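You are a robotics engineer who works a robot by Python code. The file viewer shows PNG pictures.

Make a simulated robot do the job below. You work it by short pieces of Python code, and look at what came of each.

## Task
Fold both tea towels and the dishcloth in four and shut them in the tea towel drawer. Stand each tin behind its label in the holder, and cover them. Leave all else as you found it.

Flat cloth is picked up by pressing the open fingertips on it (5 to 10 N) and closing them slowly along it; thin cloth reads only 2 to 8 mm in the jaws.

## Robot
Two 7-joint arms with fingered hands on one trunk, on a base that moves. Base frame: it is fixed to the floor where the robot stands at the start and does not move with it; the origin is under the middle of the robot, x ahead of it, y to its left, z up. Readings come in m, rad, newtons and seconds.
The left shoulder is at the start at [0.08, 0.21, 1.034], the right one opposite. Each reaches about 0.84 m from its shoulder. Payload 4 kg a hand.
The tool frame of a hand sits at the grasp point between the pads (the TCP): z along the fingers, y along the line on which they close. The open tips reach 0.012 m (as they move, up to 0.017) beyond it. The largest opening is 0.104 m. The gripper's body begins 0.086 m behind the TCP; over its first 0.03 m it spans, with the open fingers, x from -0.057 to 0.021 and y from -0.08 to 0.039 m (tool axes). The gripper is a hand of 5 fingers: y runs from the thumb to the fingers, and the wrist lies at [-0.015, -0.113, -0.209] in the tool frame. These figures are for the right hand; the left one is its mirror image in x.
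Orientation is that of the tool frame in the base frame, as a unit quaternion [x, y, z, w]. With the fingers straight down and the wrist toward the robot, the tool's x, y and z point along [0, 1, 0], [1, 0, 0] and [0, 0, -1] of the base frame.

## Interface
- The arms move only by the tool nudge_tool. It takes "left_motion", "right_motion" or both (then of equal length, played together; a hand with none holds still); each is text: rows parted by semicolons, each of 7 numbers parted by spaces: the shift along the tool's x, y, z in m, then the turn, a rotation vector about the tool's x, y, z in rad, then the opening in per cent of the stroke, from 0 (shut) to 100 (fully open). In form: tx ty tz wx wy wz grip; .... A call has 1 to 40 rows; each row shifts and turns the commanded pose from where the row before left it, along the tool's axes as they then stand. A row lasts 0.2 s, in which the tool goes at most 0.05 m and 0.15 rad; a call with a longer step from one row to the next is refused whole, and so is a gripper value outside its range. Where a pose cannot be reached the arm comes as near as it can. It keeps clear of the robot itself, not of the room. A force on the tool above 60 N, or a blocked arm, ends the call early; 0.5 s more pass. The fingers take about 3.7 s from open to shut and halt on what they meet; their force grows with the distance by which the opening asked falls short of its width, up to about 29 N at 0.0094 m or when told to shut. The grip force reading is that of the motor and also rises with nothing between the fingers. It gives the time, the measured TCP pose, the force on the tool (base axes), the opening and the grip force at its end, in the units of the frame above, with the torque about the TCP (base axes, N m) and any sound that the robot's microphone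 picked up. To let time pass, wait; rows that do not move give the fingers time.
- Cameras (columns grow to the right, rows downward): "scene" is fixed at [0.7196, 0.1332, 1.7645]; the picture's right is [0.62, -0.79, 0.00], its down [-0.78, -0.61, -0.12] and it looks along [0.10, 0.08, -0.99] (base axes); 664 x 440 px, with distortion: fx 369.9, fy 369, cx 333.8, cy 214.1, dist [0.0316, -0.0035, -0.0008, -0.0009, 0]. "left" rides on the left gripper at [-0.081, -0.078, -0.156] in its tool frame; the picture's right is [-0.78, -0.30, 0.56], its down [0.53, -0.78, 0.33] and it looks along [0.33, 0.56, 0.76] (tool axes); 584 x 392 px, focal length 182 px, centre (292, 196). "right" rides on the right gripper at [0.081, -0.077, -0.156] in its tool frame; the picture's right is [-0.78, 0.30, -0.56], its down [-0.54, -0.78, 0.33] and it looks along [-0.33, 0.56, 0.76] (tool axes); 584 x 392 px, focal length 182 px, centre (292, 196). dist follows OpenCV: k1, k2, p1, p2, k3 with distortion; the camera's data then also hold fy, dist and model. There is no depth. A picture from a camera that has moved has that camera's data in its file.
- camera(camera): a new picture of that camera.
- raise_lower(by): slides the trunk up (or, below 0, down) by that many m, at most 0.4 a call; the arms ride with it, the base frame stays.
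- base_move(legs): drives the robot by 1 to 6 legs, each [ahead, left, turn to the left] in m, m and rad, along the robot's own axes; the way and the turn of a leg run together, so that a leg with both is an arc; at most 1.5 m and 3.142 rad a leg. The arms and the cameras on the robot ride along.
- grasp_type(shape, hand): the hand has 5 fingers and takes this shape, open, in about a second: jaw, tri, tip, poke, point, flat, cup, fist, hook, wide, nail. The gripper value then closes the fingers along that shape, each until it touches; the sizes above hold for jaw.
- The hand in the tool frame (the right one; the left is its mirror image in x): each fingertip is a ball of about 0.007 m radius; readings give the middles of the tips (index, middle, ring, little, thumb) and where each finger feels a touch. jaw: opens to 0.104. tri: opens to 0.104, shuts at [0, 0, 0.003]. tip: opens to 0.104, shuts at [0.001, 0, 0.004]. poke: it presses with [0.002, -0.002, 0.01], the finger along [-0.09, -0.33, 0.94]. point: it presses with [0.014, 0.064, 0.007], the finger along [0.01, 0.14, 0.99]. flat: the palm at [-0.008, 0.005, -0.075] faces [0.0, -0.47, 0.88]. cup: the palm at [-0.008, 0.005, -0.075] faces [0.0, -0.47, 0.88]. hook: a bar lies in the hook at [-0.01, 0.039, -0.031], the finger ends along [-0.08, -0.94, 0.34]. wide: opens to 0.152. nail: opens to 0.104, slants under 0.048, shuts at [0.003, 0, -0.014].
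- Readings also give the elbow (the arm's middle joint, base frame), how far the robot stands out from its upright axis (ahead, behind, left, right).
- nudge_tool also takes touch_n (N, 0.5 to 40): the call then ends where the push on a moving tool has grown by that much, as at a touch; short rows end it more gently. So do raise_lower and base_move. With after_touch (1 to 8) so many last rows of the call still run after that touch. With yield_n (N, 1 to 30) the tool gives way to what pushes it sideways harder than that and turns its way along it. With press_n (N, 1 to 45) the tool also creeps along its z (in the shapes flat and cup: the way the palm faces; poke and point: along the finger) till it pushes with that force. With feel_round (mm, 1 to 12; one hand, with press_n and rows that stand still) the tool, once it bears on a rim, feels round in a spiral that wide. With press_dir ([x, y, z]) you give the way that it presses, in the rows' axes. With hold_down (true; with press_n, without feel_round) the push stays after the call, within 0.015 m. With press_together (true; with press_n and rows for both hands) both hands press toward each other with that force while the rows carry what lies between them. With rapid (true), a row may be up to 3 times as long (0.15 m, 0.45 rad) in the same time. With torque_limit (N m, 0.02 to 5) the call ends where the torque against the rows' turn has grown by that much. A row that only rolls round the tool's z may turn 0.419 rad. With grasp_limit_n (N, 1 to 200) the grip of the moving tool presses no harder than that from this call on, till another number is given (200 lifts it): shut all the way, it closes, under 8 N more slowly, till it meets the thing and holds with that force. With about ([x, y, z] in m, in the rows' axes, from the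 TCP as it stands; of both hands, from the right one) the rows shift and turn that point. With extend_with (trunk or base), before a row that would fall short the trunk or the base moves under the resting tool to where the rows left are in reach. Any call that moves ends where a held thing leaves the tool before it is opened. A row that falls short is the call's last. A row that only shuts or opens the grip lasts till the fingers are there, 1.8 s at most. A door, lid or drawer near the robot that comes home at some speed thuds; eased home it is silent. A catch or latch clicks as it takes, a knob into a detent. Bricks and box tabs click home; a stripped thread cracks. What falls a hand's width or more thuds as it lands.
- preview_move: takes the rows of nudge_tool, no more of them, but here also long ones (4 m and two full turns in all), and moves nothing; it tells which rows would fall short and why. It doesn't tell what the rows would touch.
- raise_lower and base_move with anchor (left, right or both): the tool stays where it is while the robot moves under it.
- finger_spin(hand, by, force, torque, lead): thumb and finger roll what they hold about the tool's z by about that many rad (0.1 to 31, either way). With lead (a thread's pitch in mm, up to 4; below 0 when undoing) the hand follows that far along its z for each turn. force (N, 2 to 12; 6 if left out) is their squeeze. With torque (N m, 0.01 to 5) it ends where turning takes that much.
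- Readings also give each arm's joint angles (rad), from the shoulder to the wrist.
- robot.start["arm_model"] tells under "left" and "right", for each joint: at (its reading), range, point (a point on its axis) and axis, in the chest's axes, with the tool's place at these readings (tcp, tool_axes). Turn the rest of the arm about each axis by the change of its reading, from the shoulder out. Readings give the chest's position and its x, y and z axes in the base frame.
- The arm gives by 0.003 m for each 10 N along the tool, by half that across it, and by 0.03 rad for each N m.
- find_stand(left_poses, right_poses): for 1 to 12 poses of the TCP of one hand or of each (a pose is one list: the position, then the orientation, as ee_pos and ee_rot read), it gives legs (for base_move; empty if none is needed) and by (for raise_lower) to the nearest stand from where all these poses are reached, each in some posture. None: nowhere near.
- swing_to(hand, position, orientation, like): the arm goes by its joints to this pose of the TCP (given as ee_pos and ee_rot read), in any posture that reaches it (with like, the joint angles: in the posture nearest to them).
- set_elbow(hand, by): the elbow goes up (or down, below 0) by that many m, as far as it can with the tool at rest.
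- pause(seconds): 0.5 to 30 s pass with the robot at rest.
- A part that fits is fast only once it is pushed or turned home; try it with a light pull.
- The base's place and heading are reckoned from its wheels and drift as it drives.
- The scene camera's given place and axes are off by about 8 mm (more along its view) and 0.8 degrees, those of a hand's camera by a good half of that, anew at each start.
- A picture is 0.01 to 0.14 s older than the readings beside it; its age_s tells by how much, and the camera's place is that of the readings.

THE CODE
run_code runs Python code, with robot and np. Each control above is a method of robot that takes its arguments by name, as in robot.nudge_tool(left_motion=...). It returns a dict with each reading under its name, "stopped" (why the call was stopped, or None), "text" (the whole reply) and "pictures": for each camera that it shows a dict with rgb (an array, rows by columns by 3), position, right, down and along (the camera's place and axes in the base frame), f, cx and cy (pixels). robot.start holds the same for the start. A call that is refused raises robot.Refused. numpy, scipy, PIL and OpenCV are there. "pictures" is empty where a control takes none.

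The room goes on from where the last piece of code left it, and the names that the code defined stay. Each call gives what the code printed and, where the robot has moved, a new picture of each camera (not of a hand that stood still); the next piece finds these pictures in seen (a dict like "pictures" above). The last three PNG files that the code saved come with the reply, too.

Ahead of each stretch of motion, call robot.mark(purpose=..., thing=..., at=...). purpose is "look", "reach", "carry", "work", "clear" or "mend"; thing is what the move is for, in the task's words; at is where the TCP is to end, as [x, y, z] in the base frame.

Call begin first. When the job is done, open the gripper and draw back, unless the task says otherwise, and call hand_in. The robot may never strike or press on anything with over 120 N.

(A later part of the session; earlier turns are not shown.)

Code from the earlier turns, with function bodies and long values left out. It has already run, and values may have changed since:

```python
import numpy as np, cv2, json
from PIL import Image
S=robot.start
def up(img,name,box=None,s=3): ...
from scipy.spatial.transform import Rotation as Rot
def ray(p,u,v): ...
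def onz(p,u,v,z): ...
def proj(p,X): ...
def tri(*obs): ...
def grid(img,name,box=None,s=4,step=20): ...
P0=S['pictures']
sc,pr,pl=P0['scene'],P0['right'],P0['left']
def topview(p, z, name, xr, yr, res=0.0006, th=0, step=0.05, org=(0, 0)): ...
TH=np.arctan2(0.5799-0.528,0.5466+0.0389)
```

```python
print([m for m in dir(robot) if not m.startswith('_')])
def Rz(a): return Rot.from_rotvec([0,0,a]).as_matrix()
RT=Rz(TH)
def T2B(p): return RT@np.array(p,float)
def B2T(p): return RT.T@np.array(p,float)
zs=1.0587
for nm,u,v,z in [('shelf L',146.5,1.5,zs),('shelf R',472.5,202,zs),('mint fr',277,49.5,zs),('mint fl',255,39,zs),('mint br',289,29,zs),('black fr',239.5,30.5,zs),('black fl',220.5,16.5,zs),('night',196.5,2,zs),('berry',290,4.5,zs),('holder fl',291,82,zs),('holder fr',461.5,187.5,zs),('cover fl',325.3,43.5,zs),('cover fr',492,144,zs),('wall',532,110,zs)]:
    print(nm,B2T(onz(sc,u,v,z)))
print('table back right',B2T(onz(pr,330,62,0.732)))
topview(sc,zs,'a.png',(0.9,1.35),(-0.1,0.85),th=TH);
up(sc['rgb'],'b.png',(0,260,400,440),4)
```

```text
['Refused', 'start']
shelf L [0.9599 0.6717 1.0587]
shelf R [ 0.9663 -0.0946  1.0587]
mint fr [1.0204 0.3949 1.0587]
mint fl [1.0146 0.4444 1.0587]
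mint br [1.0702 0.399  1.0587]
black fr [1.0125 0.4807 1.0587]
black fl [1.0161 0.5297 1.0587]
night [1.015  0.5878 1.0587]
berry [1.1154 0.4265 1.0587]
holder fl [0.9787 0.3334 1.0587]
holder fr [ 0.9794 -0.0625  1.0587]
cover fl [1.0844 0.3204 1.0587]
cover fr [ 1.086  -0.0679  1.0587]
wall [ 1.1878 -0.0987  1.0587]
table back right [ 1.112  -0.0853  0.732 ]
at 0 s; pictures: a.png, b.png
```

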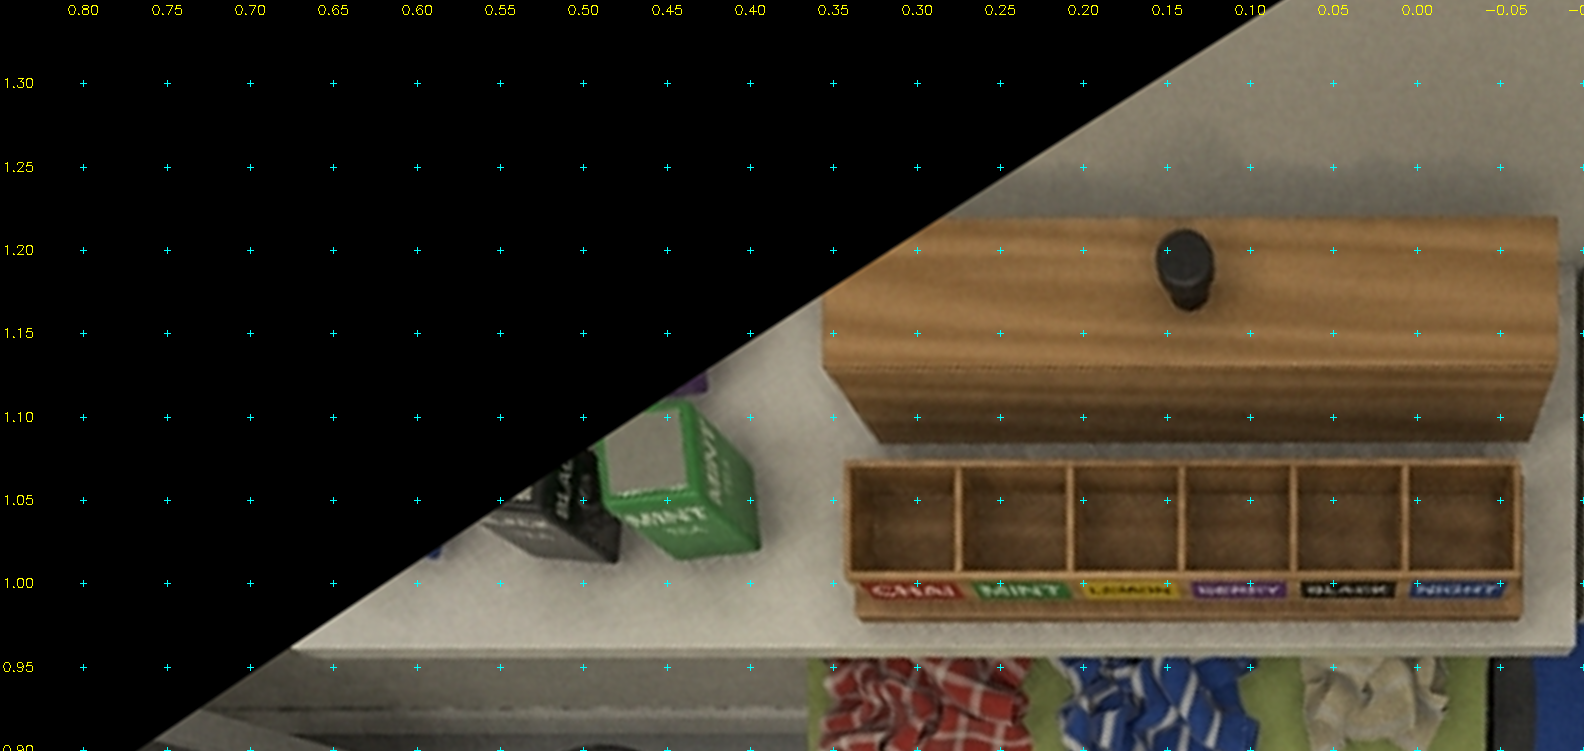

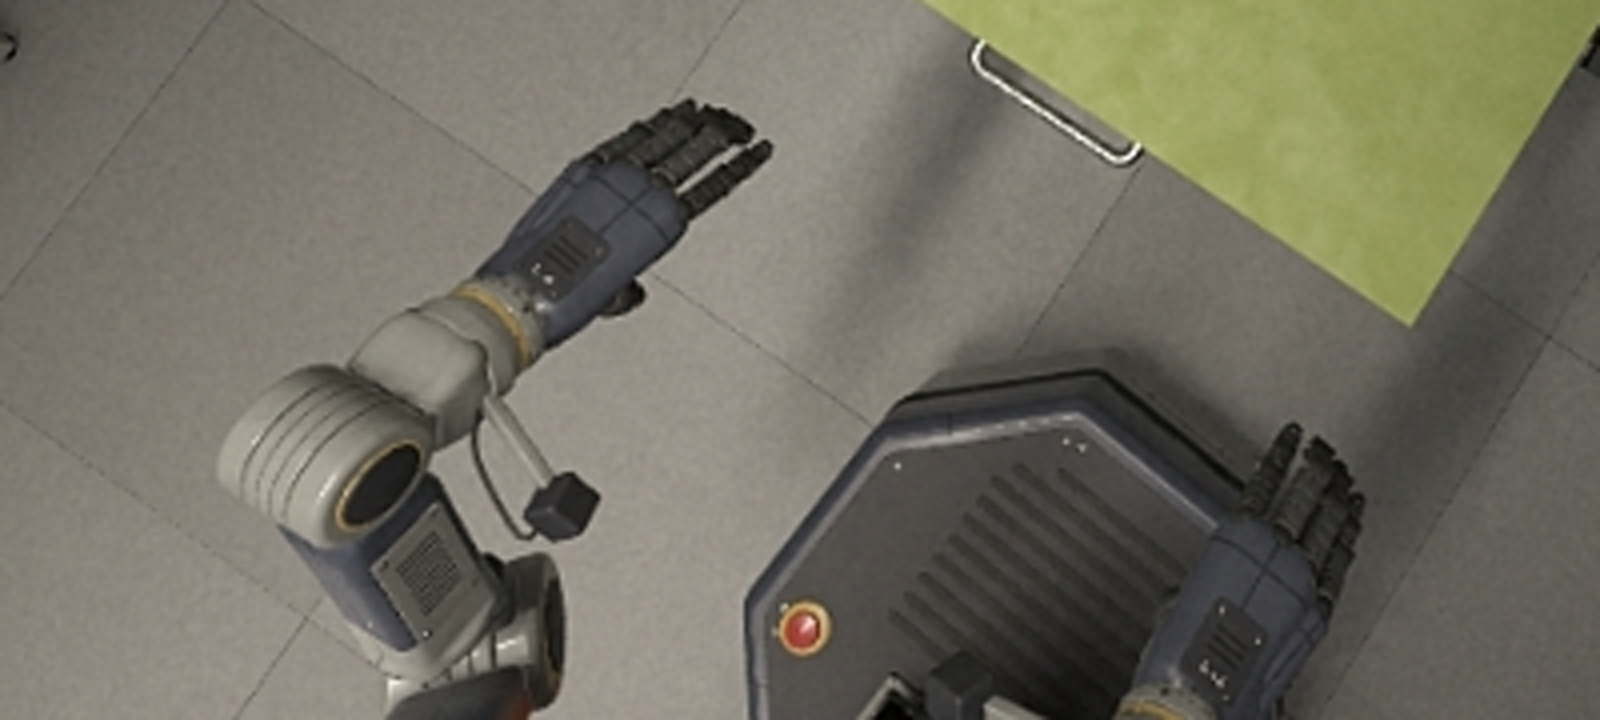

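```python
from scipy.optimize import least_squares
AM=S['arm_model']
def fk(hand,q):
    m=AM[hand];R=np.eye(3);t=np.zeros(3);pts=[]
    for i in range(7):
        p=np.array(m['point'][i]);a=np.array(m['axis'][i]);a=a/np.linalg.norm(a)
        pts.append(R@p+t)
        Ri=Rot.from_rotvec(a*(q[i]-m['at'][i])).as_matrix()
        t=R@(p-Ri@p)+t;R=R@Ri
    return R@np.array(m['tcp'])+t,R@np.array(m['tool_axes']).T,pts
def ik(hand,p,Rm,q0,w=0.002):
    rg=np.array(AM[hand]['range']);q0=np.clip(q0,rg[:,0]+.021,rg[:,1]-.021)
    def f(q):
        a,b,_=fk(hand,q)
        return np.r_[a-p,0.3*Rot.from_matrix(b@Rm.T).as_rotvec(),w*(q-q0)]
    r=least_squares(f,q0,bounds=(rg[:,0]+.02,rg[:,1]-.02))
    return r.x,np.linalg.norm(r.fun[:6])
R0=np.array([[0,1,0],[1,0,0],[0,0,-1.]])
def ori(yaw=0,pitch=0,roll=0):
    # degrees, in frame; pitch>0: fingers point forward; yaw>0: to the left; roll about forward axis
    return Rz(np.radians(yaw))@Rot.from_rotvec([np.radians(roll),0,0]).as_matrix()@Rot.from_rotvec([0,-np.radians(pitch),0]).as_matrix()@R0
for z in (0.2,0.25,0.3):
    print(z,onz(sc,275,353,z),onz(sc,226,360,z),onz(sc,187,410,z))
for hand,sg in (('left',1),('right',-1)):
  for hz in (1.05,1.15,1.25):
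    out=[]
    for x in (0.38,0.55,0.75):
        q,e=ik(hand,np.array([x,sg*0.13,0.74-hz]),ori(),np.array(AM['left']['at'])*(np.array([-1,1,-1,1,-1,1,-1]) if sg<0 else 1))
        print(hand,hz,x,q.round(2),round(e,4),fk(hand,q)[2][3].round(2))
```

```text
0.2 [0.2764 0.0889 0.2   ] [0.1347 0.2276 0.2   ] [-0.1024  0.2262  0.2   ]
0.25 [0.2905 0.0903 0.25  ] [0.1534 0.2246 0.25  ] [-0.0761  0.2232  0.25  ]
0.3 [0.3047 0.0917 0.3   ] [0.1721 0.2216 0.3   ] [-0.0498  0.2202  0.3   ]
left 1.05 0.38 [ 1.04 -0.11 -1.31  2.25 -0.25 -1.58  0.15] 0.0001 [ 0.04  0.18 -0.3 ]
left 1.05 0.55 [ 0.52  0.69 -1.    1.65  0.26 -1.45  0.58] 0.0 [ 0.23  0.31 -0.24]
left 1.05 0.75 [ 0.08  1.22 -0.86  0.51  0.58 -0.96  0.37] 0.0001 [ 0.35  0.25 -0.11]
left 1.15 0.38 [ 0.95 -0.5  -0.91  2.03 -0.29 -1.06 -0.18] 0.0001 [-0.02  0.09 -0.26]
left 1.15 0.55 [ 0.57  0.51 -1.08  1.48  0.12 -1.17  0.56] 0.0 [ 0.19  0.3  -0.27]
left 1.15 0.75 [-0.06  1.18 -0.89  0.13  0.69 -0.63  0.27] 0.0004 [ 0.35  0.21 -0.12]
left 1.25 0.38 [ 1.08 -0.58 -0.8   1.72 -0.17 -0.7  -0.4 ] 0.0001 [-0.02  0.06 -0.24]
left 1.25 0.55 [ 0.53  0.43 -1.08  1.2   0.03 -0.86  0.61] 0.0001 [ 0.17  0.28 -0.28]
left 1.25 0.75 [-0.09  1.05 -0.92  0.05  0.68 -0.4   0.31] 0.0358 [ 0.33  0.2  -0.16]
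right 1.05 0.38 [-1.42 -0.05  1.06  2.25 -0.18 -1.62  0.31] 0.0 [ 0.06 -0.23 -0.3 ]
right 1.05 0.55 [-0.85  0.67  0.95  1.65 -0.44 -1.38 -0.24] 0.0 [ 0.18 -0.07 -0.24]
right 1.05 0.75 [-0.3   1.21  0.81  0.51 -0.71 -0.93 -0.07] 0.0001 [ 0.34 -0.11 -0.12]
right 1.15 0.38 [-1.29 -0.35  0.74  2.03 -0.15 -1.24  0.65] 0.0 [ 0.03 -0.32 -0.28]
right 1.15 0.55 [-0.9   0.49  1.03  1.48 -0.33 -1.1  -0.16] 0.0 [ 0.15 -0.1  -0.27]
right 1.15 0.75 [-0.17  1.18  0.79  0.12 -0.83 -0.63  0.12] 0.0004 [ 0.34 -0.15 -0.13]
right 1.25 0.38 [-1.3  -0.39  0.64  1.72 -0.25 -0.93  0.86] 0.0 [ 0.03 -0.33 -0.27]
right 1.25 0.55 [-0.87  0.41  1.03  1.2  -0.29 -0.79 -0.11] 0.0001 [ 0.14 -0.12 -0.28]
right 1.25 0.75 [-0.14  1.04  0.75  0.05 -0.88 -0.4   0.22] 0.0358 [ 0.33 -0.16 -0.16]
at 0 s; pictures: none, as the robot has not moved
```

```python
ST=dict(S)
def upd(r,show=True):
    global ST
    for k,v in r.items():
        if k not in('pictures',): ST[k]=v
    if show:
        print('t',r.get('t'),'stopped',r.get('stopped'))
        for h in('left','right'):
            if h+'_ee_pos' in r:
                print(' ',h,'T',B2T(r[h+'_ee_pos']),'F',np.round(B2T(r[h+'_wrist_force']),1),'gap',r[h+'_finger_gap'],'gf',r[h+'_finger_force'],'elb',B2T(r[h+'_elbow']).round(2),'q',np.round(r[h+'_joint angles'],2))
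    return r
def leg_to(xT,yT,hd=None):
    x,y,h=ST['robot x, y, heading'];hd=TH if hd is None else hd
    d=T2B([xT,yT,0])-np.array([x,y,0]);dth=hd-h
    l=Rz(-(h+dth/2))@d
    if abs(dth)>1e-4: l=l*(dth/2)/np.sin(dth/2)
    return [float(l[0]),float(l[1]),float(dth)]
robot.mark(purpose='reach',thing='blue tea towel',at=T2B([0.97,0.12,0.75]).tolist())
r=upd(robot.raise_lower(by=0.08))
r=upd(robot.base_move(legs=[leg_to(0.25,0.2)]))
print(r['text'])
```

```text
t 1.5 stopped None
  left T [0.3773 0.352  0.8588] F [-0.5  0.   0.8] gap 0.1036 gf 0.1 elb [0.08 0.32 0.84] q [ 1.66  0.44 -0.88  2.17  0.78 -1.79 -0.31]
  right T [ 0.4259 -0.0407  0.915 ] F [0.4 2.2 1.7] gap 0.1036 gf 0.0 elb [ 0.11 -0.    0.91] q [-1.39  0.86  0.89  1.96 -0.92 -1.69 -0.04]
t 4.0 stopped None
  left T [0.5937 0.5841 0.8583] F [ 0.3 -0.7 -0.5] gap 0.1036 gf 0.0 elb [0.3  0.52 0.84] q [ 1.66  0.44 -0.88  2.17  0.77 -1.79 -0.31]
  right T [0.6776 0.1974 0.9151] F [0.1 1.1 2.5] gap 0.1036 gf 0.1 elb [0.35 0.21 0.91] q [-1.39  0.87  0.89  1.96 -0.92 -1.69 -0.04]
t: 4.0
left_ee_pos: [0.5398, 0.6342, 0.8583]
left_ee_rot: [0.675, 0.738, -0.002, 0.0]
left_wrist_force: [0.4, -0.7, -0.5]
left_torque: [0.16, -0.08, -0.03]
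left_finger_gap: 0.1036
left_finger_force: 0.0
left_shape: jaw
left_fingertips: [[-0.006, 0.0574, 0.0032], [0.011, 0.0584, 0.0038], [0.028, 0.0608, 0.0], [0.0426, 0.0571, -0.0192], [-0.0001, -0.0591, 0.0019]]
left_joint angles: [1.662, 0.438, -0.878, 2.169, 0.773, -1.792, -0.307]
left_elbow: [0.256, 0.548, 0.837]
right_ee_pos: [0.6575, 0.2565, 0.9151]
right_ee_rot: [0.674, 0.739, -0.002, 0.0]
right_wrist_force: [0.0, 1.1, 2.5]
right_torque: [-0.26, 0.11, -0.11]
right_finger_gap: 0.1036
right_finger_force: 0.1
right_shape: jaw
right_fingertips: [[0.0057, 0.0586, 0.0027], [-0.0115, 0.0593, 0.0034], [-0.0282, 0.0585, -0.0004], [-0.043, 0.057, -0.0195], [-0.0001, -0.0594, 0.0025]]
right_joint angles: [-1.386, 0.866, 0.888, 1.957, -0.92, -1.688, -0.044]
right_elbow: [0.335, 0.239, 0.91]
trunk travel left (down, up): [-0.489, 0.351]
robot x, y, heading: [0.2294, 0.2202, 0.094]
stands out: [0.5, 0.27, 0.45, 0.29]
chest position: [0.2326, 0.2229, 1.1141]
chest axes: [[0.996, 0.0897, -0.002], [-0.0897, 0.996, -0.002], [0.0018, 0.0022, 1.0]]
at 4 s; pictures: scene, right, left
```

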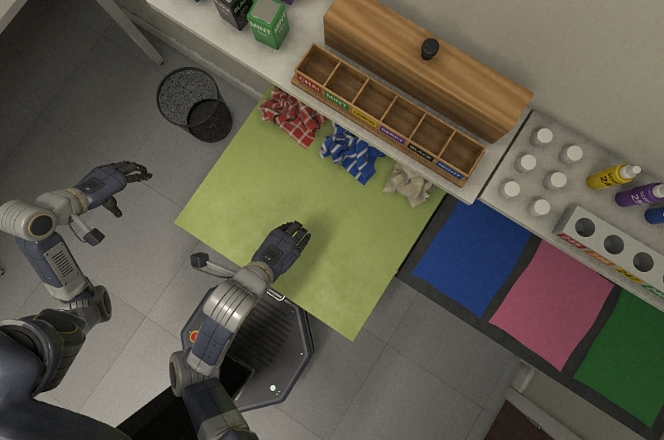

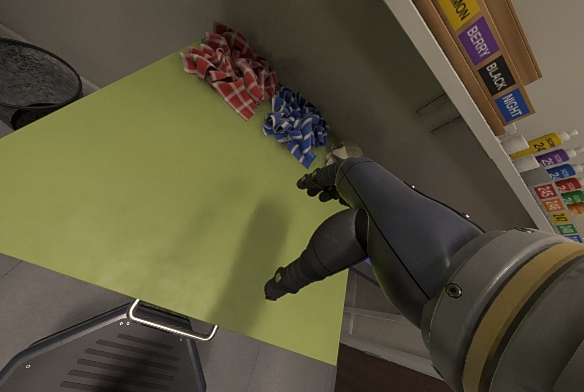

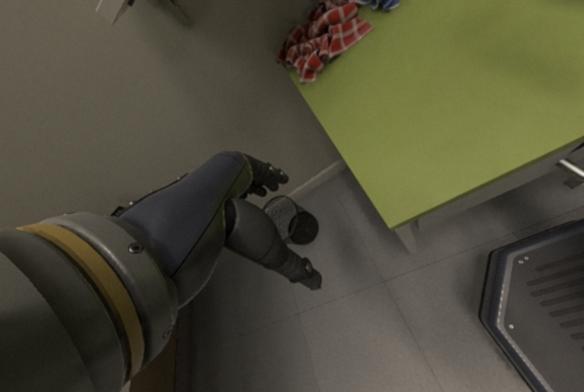

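```python
P1=dict(seen)
grid(P1['right']['rgb'],'a.png',(170,10,370,180),8,10)
grid(P1['scene']['rgb'],'b.png',(250,80,450,215),8,10)
grid(P1['left']['rgb'],'c.png',(260,0,420,100),8,10)
```

```text
at 4 s; pictures: a.png, b.png, c.png
```

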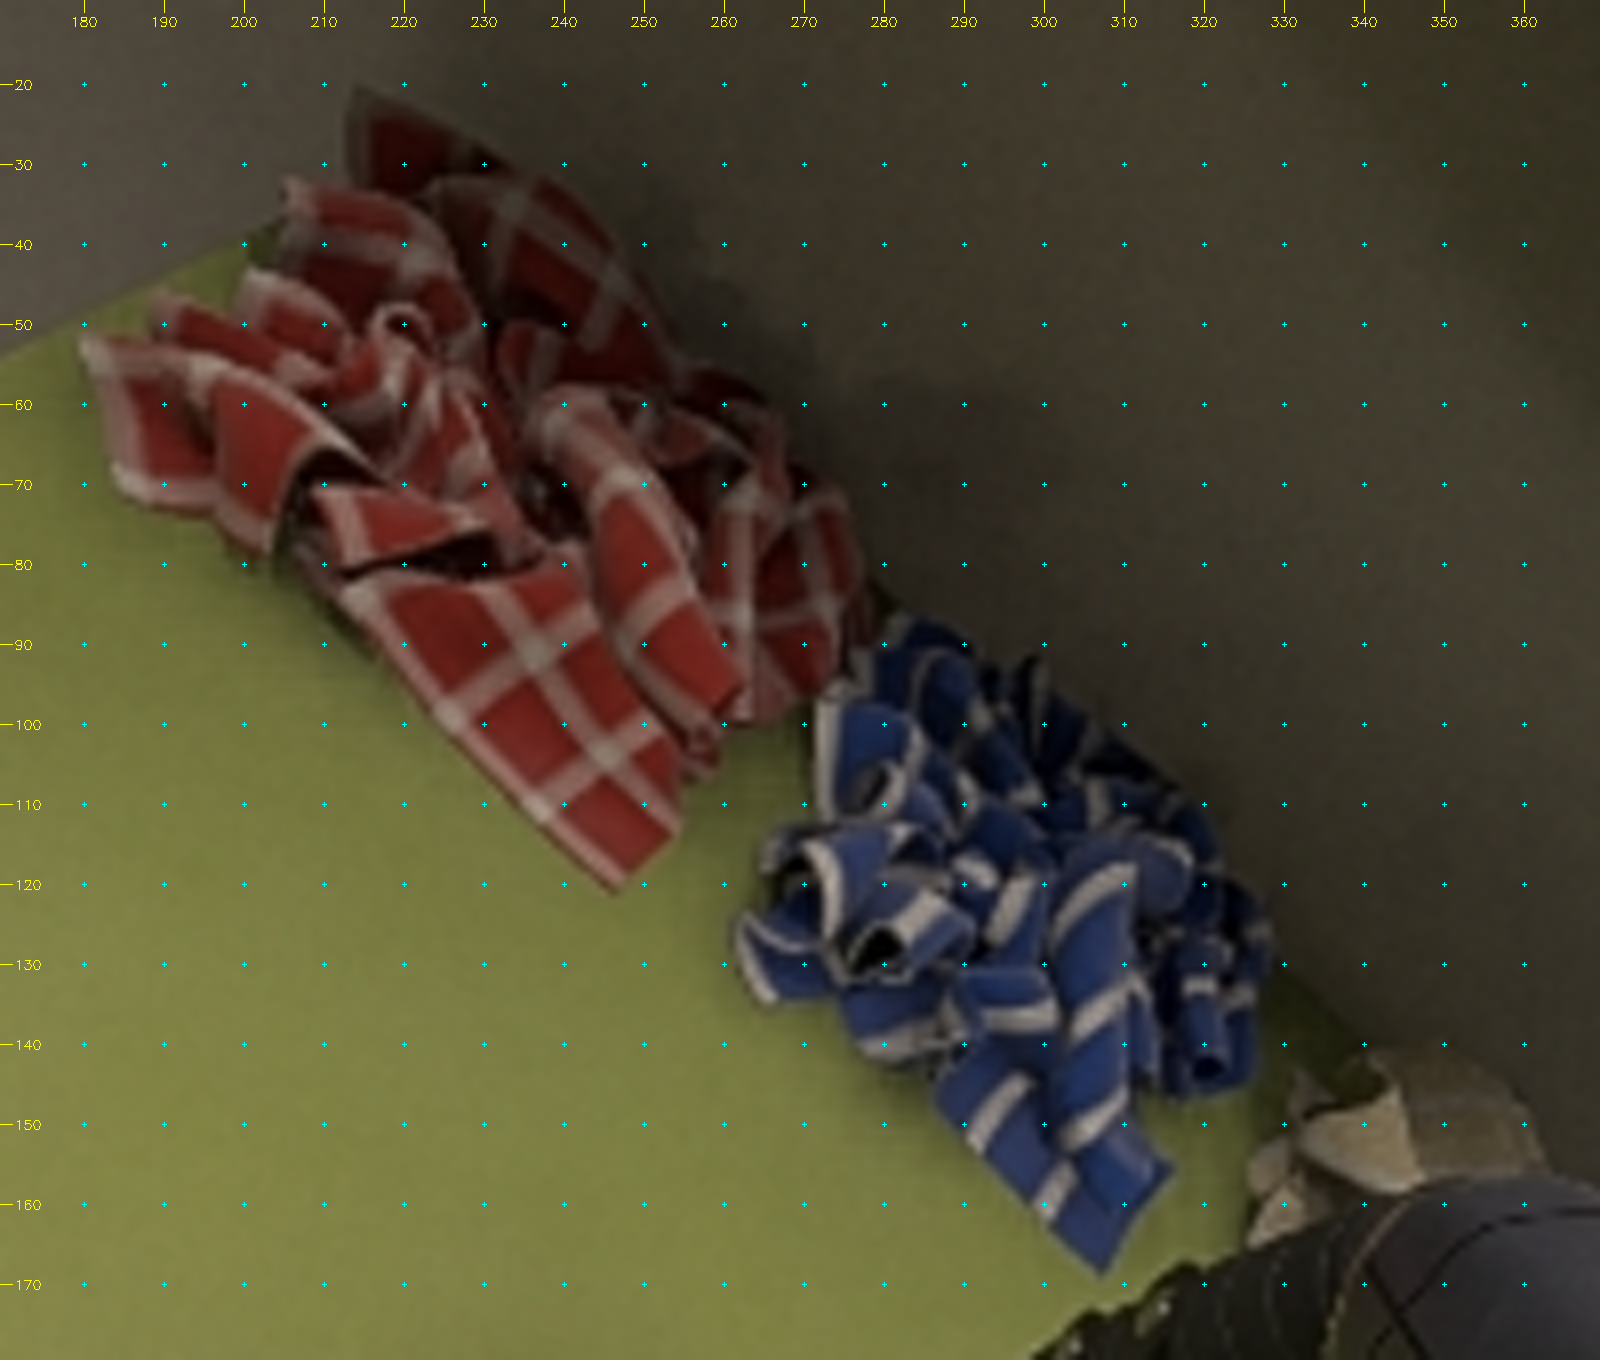

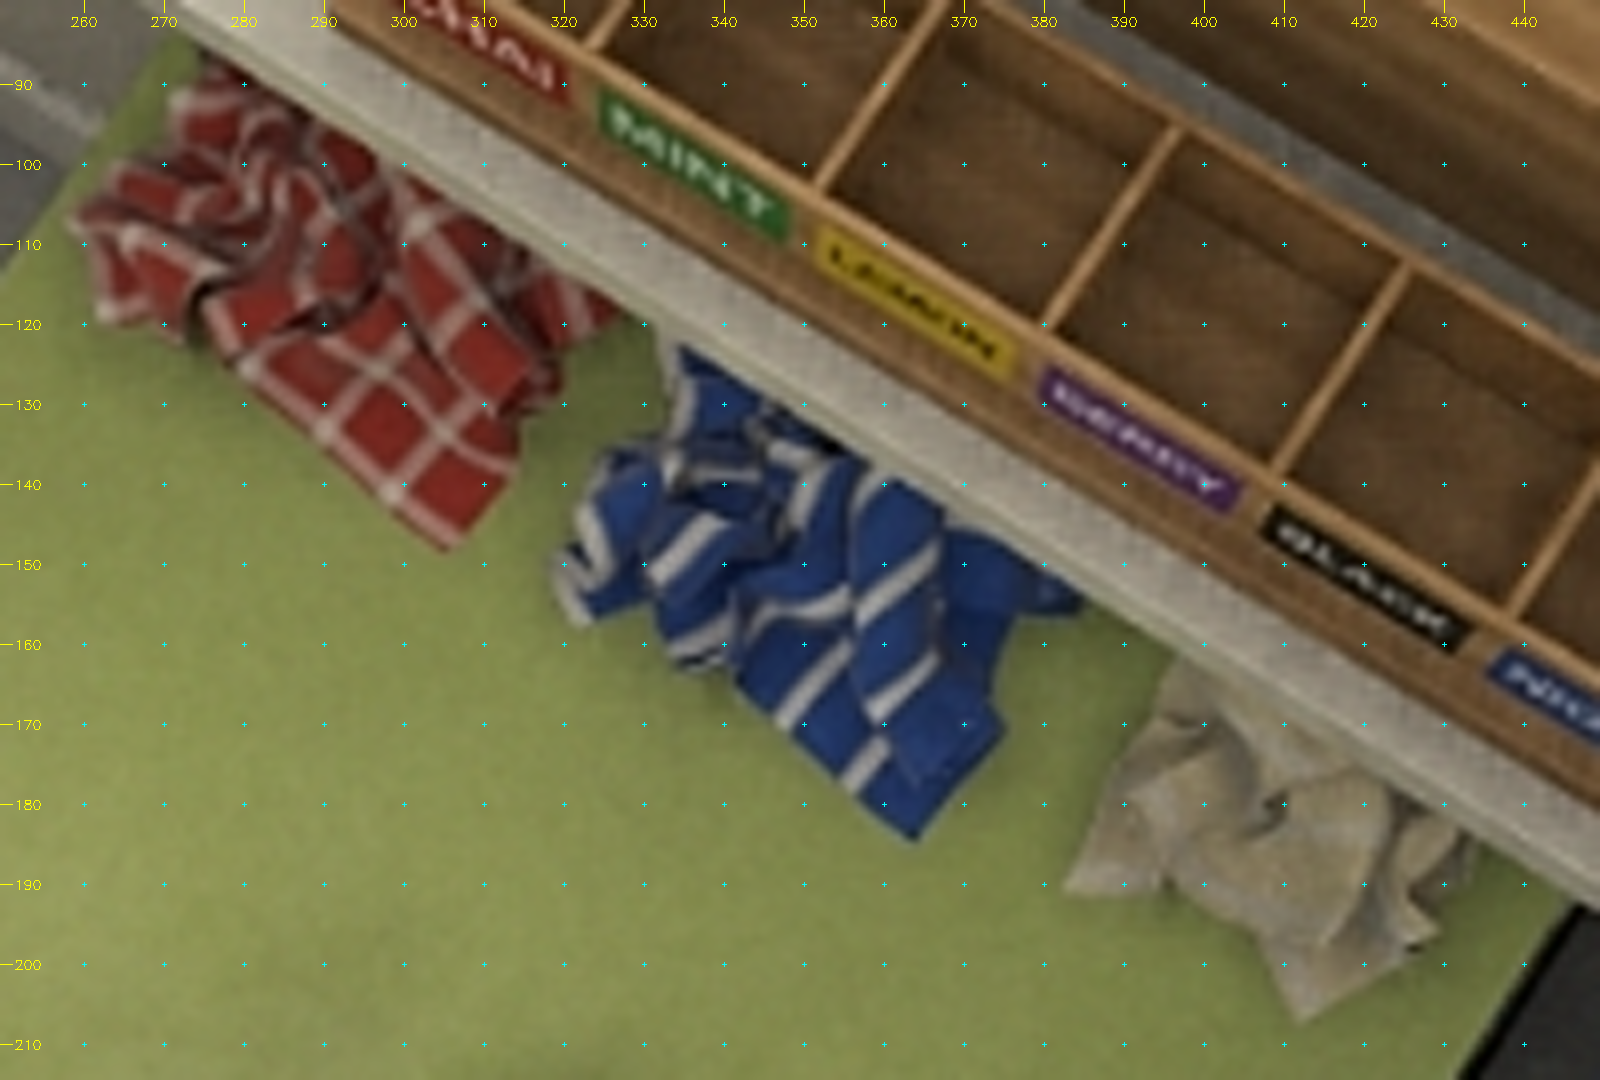

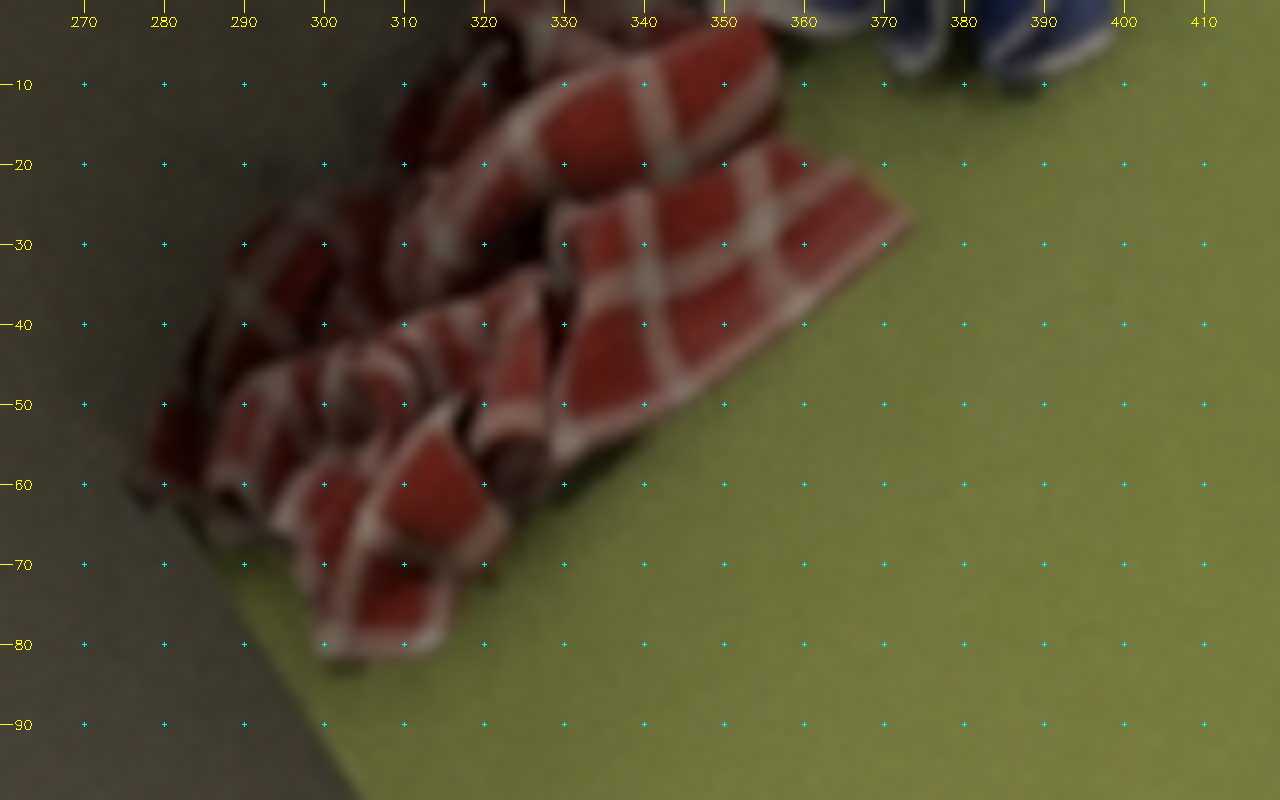

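```python
s1,r1,l1=P1['scene'],P1['right'],P1['left']
def triT(*o):
    X,e=tri(*o);return B2T(X),e
print('blue FR',triT((s1,364,184.7),(r1,307,169)),B2T(onz(s1,364,184.7,.733)),B2T(onz(r1,307,169,.733)),B2T(onz(pr,266.5,28,.733)))
print('blue FL',triT((s1,322,158),(r1,266,135)),B2T(onz(s1,322,158,.733)),B2T(onz(r1,266,135,.733)))
print('red FR',triT((s1,305.5,148.6),(r1,246.3,121.3),(l1,374,27)),B2T(onz(s1,305.5,148.6,.733)),B2T(onz(r1,246.3,121.3,.733)),B2T(onz(l1,374,27,.733)))
print('red FL',triT((s1,261.7,120),(r1,184,71.5),(l1,314,81)),B2T(onz(s1,261.7,120,.733)),B2T(onz(r1,184,71.5,.733)),B2T(onz(l1,314,81,.733)))
topview(r1,0.732,'a.png',(0.5,1.2),(-0.2,0.6),th=TH);
topview(l1,0.732,'b.png',(0.5,1.2),(-0.2,0.6),th=TH);
up(s1['rgb'],'c.png',(0,200,400,440),4)
```

```text
blue FR (array([0.9545, 0.1139, 0.7272]), [0.0017, 0.0017]) [0.9523 0.1122 0.733 ] [0.9497 0.1179 0.733 ] [0.9571 0.1243 0.733 ]
blue FL (array([0.9533, 0.2569, 0.733 ]), [0.0022, 0.0022]) [0.9526 0.2547 0.733 ] [0.9544 0.2589 0.733 ]
red FR (array([0.9459, 0.3101, 0.744 ]), [0.0035, 0.0067, 0.0048]) [0.95   0.3096 0.733 ] [0.9492 0.3144 0.733 ] [0.9728 0.2984 0.733 ]
red FL (array([0.9469, 0.4616, 0.7446]), [0.0044, 0.007, 0.0044]) [0.952  0.4623 0.733 ] [0.9509 0.4703 0.733 ] [0.9741 0.4588 0.733 ]
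at 4 s; pictures: a.png, b.png, c.png
```

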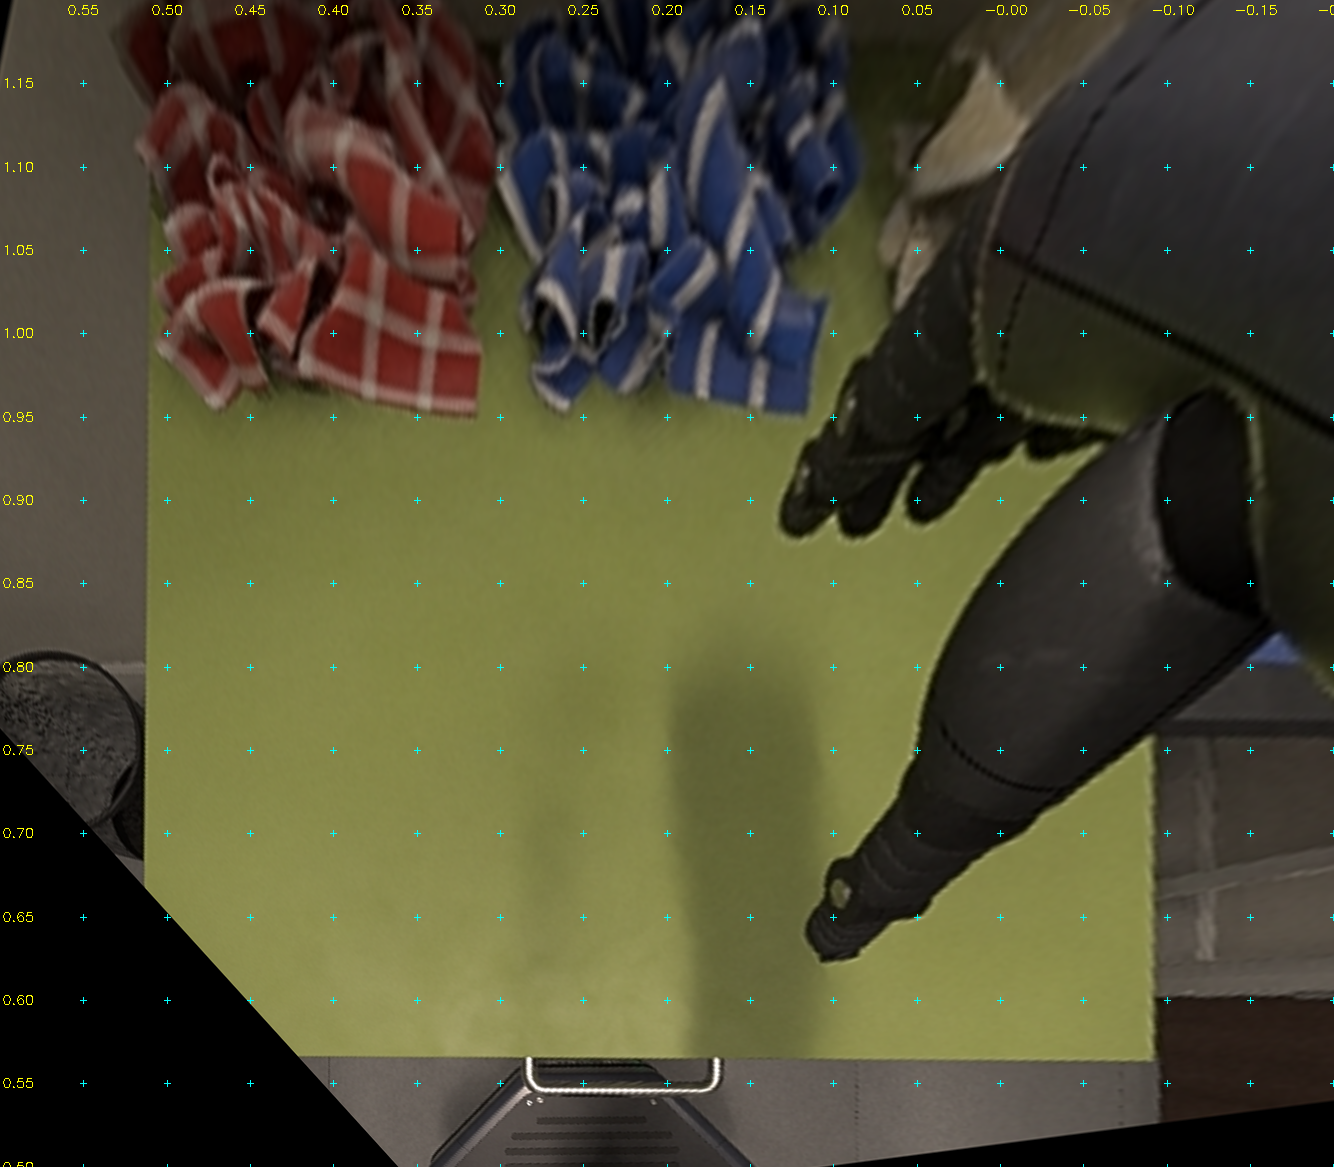

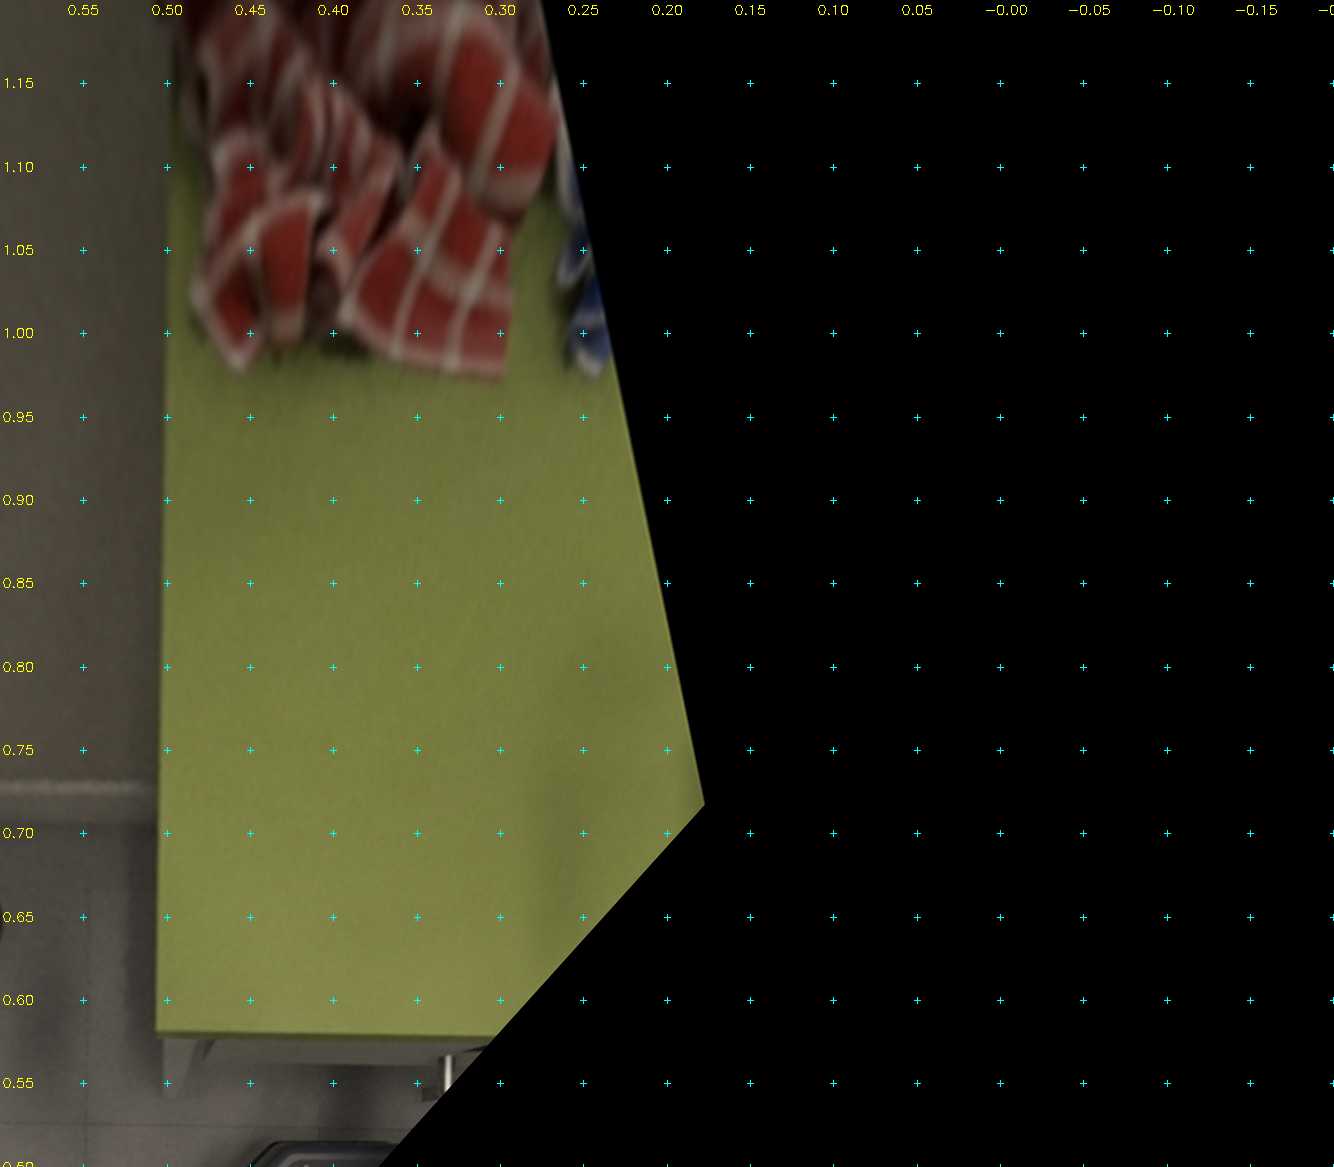

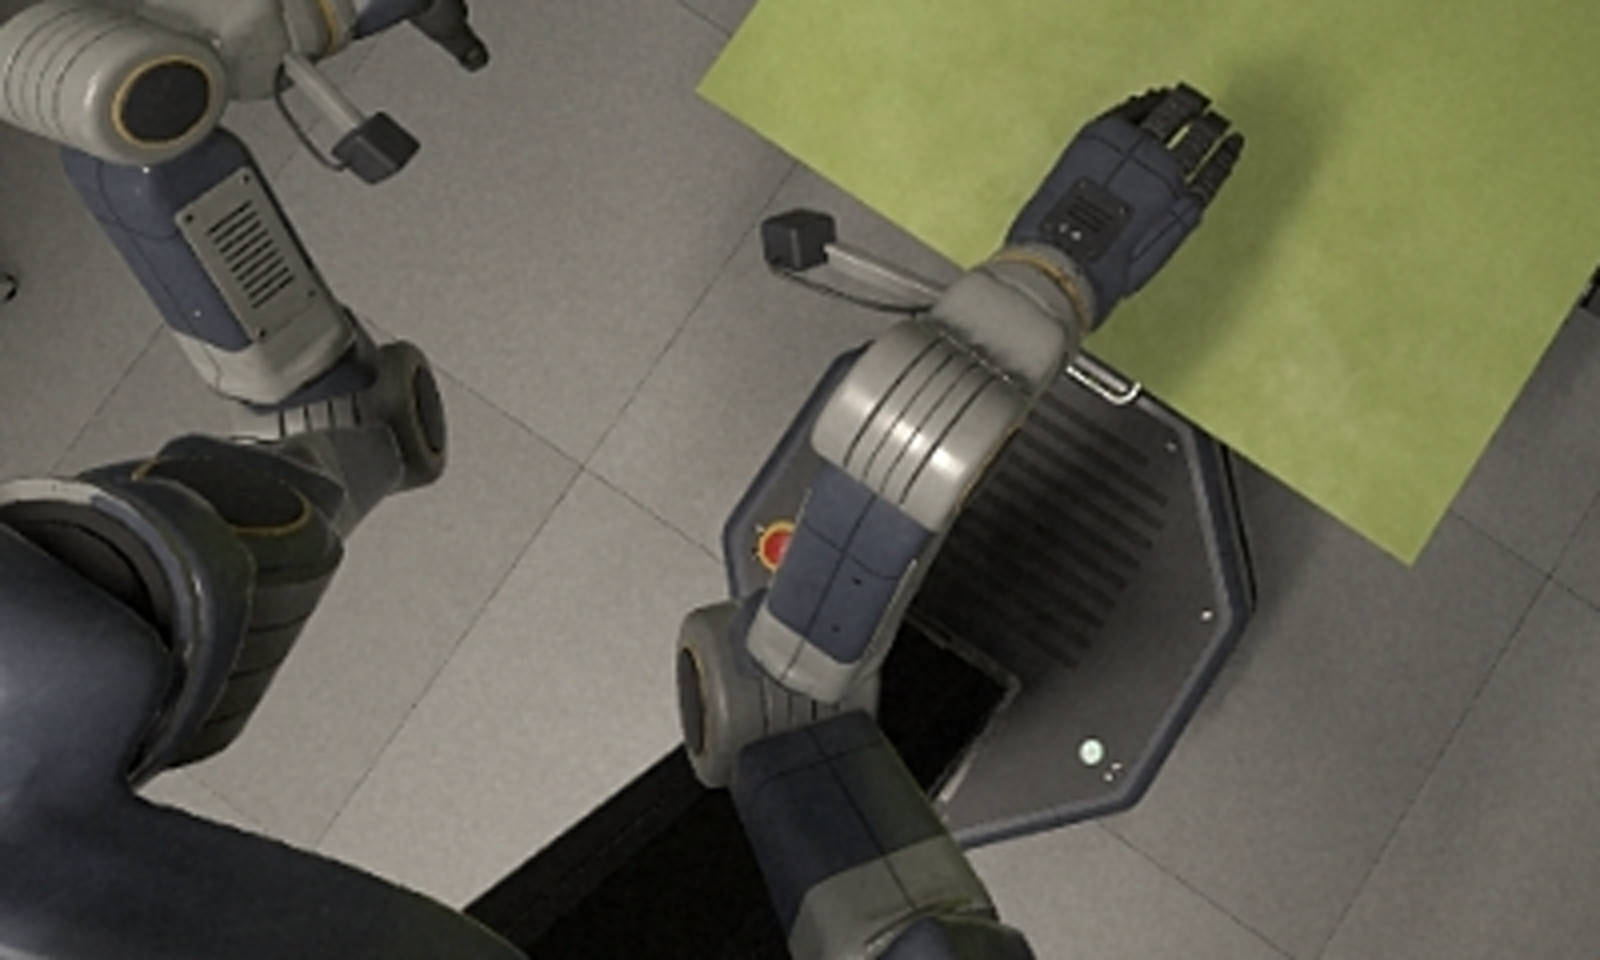

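```python
from scipy.interpolate import PchipInterpolator
from scipy.spatial.transform import Slerp
GR={'left':100.,'right':100.}
def cur(h):
    return B2T(ST[h+'_ee_pos']),RT.T@Rot.from_quat(ST[h+'_ee_rot']).as_matrix()
def dense(h,wps,n=400,start=None):
    # wps: list of (pos,R or None,grip or None) in table axes
    p,R=start if start else cur(h);Ps=[p];Rs=[R];G=[GR[h]]
    for w in wps:
        Ps.append(np.array(w[0],float) if w[0] is not None else Ps[-1]);Rs.append(w[1] if len(w)>1 and w[1] is not None else Rs[-1]);G.append(w[2] if len(w)>2 and w[2] is not None else G[-1])
    return np.array(Ps),Rs,np.array(G,float)
def plan(paths,v=0.04,w=0.12,gv=8,ease=True,n=None,smooth=True,start=None):
    D={h:dense(h,p,start=(start or {}).get(h)) for h,p in paths.items()}
    K=len(next(iter(D.values()))[0]);dur=np.zeros(K-1)
    for Ps,Rs,G in D.values():
        for i in range(K-1):
            dur[i]=max(dur[i],np.linalg.norm(Ps[i+1]-Ps[i])/v,np.linalg.norm(Rot.from_matrix(Rs[i].T@Rs[i+1]).as_rotvec())/w,abs(G[i+1]-G[i])/gv,0.05)
    tk=np.r_[0,np.cumsum(dur)];N=n or int(np.ceil(tk[-1]+(1.5 if ease else 0)))
    while True:
        sp=np.ones(N)
        if ease and N>=4: sp[0]=.5;sp[-1]=.35;sp[-2]=.75
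        ts=np.r_[0,np.cumsum(sp)]/sp.sum()*tk[-1];ts[-1]=tk[-1];out={};ok=True;tr={}
        for h,(Ps,Rs,G) in D.items():
            P=PchipInterpolator(tk,Ps)(ts) if smooth and K>2 else np.c_[[np.interp(ts,tk,Ps[:,j]) for j in range(3)]].T
            Rr=Slerp(tk,Rot.from_matrix(np.array(Rs)))(ts).as_matrix();g=np.interp(ts,tk,G);rows=[]
            for i in range(N):
                d=Rr[i].T@(P[i+1]-P[i]);a=Rot.from_matrix(Rr[i].T@Rr[i+1]).as_rotvec()
                if np.linalg.norm(d)>0.0495 or np.linalg.norm(a)>0.148: ok=False
                rows.append(np.r_[d,a,g[i+1]])
            out[h]=rows;tr[h]=(P,Rr)
        if ok: return out,tr
        N+=1
def txt(rows): return '; '.join(' '.join('%.5f'%x for x in r[:6])+' %.1f'%r[6] for r in rows)
def run(rows,hold=0,show=True,**kw):
    rows={h:list(r)+[np.r_[np.zeros(6),r[-1][6]]]*hold for h,r in rows.items()}
    N=len(next(iter(rows.values())))
    for i in range(0,N,40):
        r=robot.nudge_tool(**{h+'_motion':txt(x[i:i+40]) for h,x in rows.items()},**kw)
        upd(r,show)
        if r['stopped']: break
    for h,x in rows.items(): GR[h]=float(x[-1][6])
    extra=[l for l in r['text'].split('\n') if not l.startswith(('left_','right_','t:','trunk travel','robot x','stands out','chest '))]
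    if extra and show: print('  >>',extra)
    return r
def go(L=None,R=None,v=0.04,w=0.12,gv=8,ease=True,n=None,smooth=True,hold=0,**kw):
    paths={h:p for h,p in(('left',L),('right',R)) if p}
    rows,_=plan(paths,v,w,gv,ease,n,smooth)
    return run(rows,hold,**kw)
def prev(L=None,R=None,v=0.045,w=0.14,start=None):
    paths={h:p for h,p in(('left',L),('right',R)) if p}
    rows,_=plan(paths,v,w,100,False)
    r=robot.preview_move(**{h+'_motion':txt(x) for h,x in rows.items()});print(r['text']);return r
def chest():
    return np.array(ST['chest position']),np.array(ST['chest axes']).T
def ikT(h,p,R,q0=None,w=0.002):
    c,A=chest();q0=np.array(ST[h+'_joint angles']) if q0 is None else np.array(q0)
    q,e=ik(h,A.T@(T2B(p)-c),A.T@RT@R,q0,w)
    pts=[B2T(A@x+c) for x in fk(h,q)[2]]
    return q,e,pts
def quatB(R): return Rot.from_matrix(RT@R).as_quat().tolist()
QN=np.array([0.3,0.9,-0.9,1.2,0.4,-1.2,0.5])
for h,p,R in (('right',[0.88,0.08,0.82],ori(20)),('right',[0.96,0.125,0.742],ori(25)),('left',[0.96,0.255,0.742],ori(-25))):
    q,e,pts=ikT(h,p,R,QN);print(h,q.round(2),e,pts[3],pts[5])
q1=ikT('right',[0.86,0.06,0.84],ori(20),QN)[0];q0=np.array(ST['right_joint angles']);c,A=chest()
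for s in np.linspace(0,1,6):
    p,R,pts=fk('right',q0+(q1-q0)*s);print(B2T(A@p+c),B2T(A@pts[3]+c))
r=prev(L=[([0.88,0.30,0.82],ori(-20))],R=[([0.88,0.08,0.82],ori(20))]);print(r.keys())
```

```text
right [ 0.41  0.92 -0.89  1.28  0.62 -1.24  0.14] 1.1060907380861826e-05 [ 0.5366 -0.1168  0.9235] [0.7785 0.0271 1.0291]
right [ 0.08  1.06 -0.78  0.59  0.75 -0.87 -0.15] 6.050125373041872e-05 [ 0.5826 -0.0437  0.9544] [0.8635 0.0635 0.9512]
left [ 0.03  1.07 -0.78  0.56  0.73 -0.85 -0.11] 6.424452699304874e-05 [0.5858 0.4315 0.9581] [0.8634 0.3165 0.9511]
[0.6762 0.1963 0.9157] [0.355  0.2095 0.9101]
[0.7602 0.2188 0.988 ] [0.4377 0.1812 0.9085]
[0.8164 0.222  1.0271] [0.5045 0.1232 0.9086]
[0.8548 0.2031 1.0104] [0.5448 0.0436 0.9106]
[0.8747 0.1496 0.9407] [ 0.5521 -0.0458  0.9145]
[0.86 0.06 0.84] [ 0.525  -0.1316  0.9202]
every row is in reach
left fingertips at the last pose, as now bent (base frame): [[0.903, 0.354, 0.818], [0.909, 0.37, 0.817], [0.914, 0.387, 0.821], [0.915, 0.402, 0.84], [0.792, 0.39, 0.819]]
right fingertips at the last pose, as now bent (base frame): [[0.918, 0.185, 0.818], [0.926, 0.17, 0.817], [0.933, 0.155, 0.821], [0.938, 0.141, 0.84], [0.815, 0.131, 0.819]]
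dict_keys(['stopped', 'text', 'every row is in reach', 'left fingertips at the last pose, as now bent (base frame)', 'right fingertips at the last pose, as now bent (base frame)', 'pictures'])
at 4 s; pictures: scene
```

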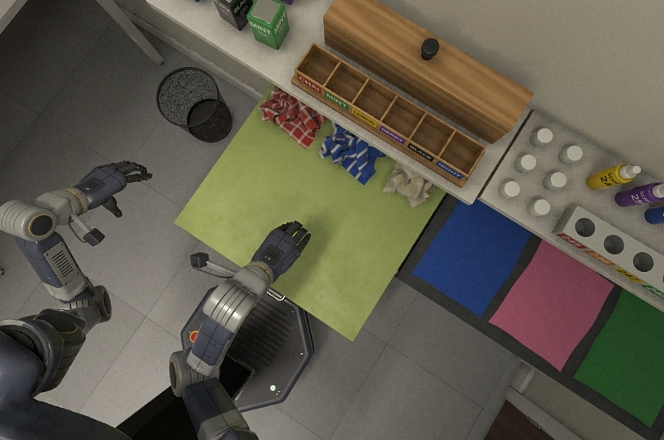

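```python
robot.mark(purpose='reach',thing='blue tea towel',at=T2B([0.96,0.125,0.742]).tolist())
r=go(L=[([0.89,0.305,0.80],ori(-22),35)],R=[([0.89,0.085,0.80],ori(22),35)],gv=6)
print(r['left_fingertips'],r['right_fingertips'])
```

```text
t 7.7 stopped None
  left T [0.8881 0.3034 0.8006] F [-0.8  0.9  1.2] gap 0.0367 gf 0.1 elb [0.54 0.51 0.93] q [ 0.39  0.94 -0.96  1.22  0.65 -1.16  0.15]
  right T [0.889  0.0831 0.8004] F [-0.9  1.9  2.5] gap 0.0362 gf 0.1 elb [0.52 0.14 0.93] q [-0.6   0.96  1.    1.22 -0.35 -1.3  -0.74]
  >> ["left joints allow a turn about the tool's z of: [1.222, -1.92]", "right joints allow a turn about the tool's z of: [1.92, -1.222]"]
[[-0.0063, 0.0263, 0.0034], [0.0109, 0.0268, 0.0045], [0.0265, 0.0259, -0.0003], [0.0411, 0.0279, -0.0124], [0.0004, -0.0267, 0.003]] [[0.0058, 0.0254, 0.0036], [-0.011, 0.0247, 0.0044], [-0.0269, 0.0264, -0.0008], [-0.042, 0.0282, -0.0117], [0.0003, -0.0262, 0.0028]]
at 8 s; pictures: scene, right, left
```

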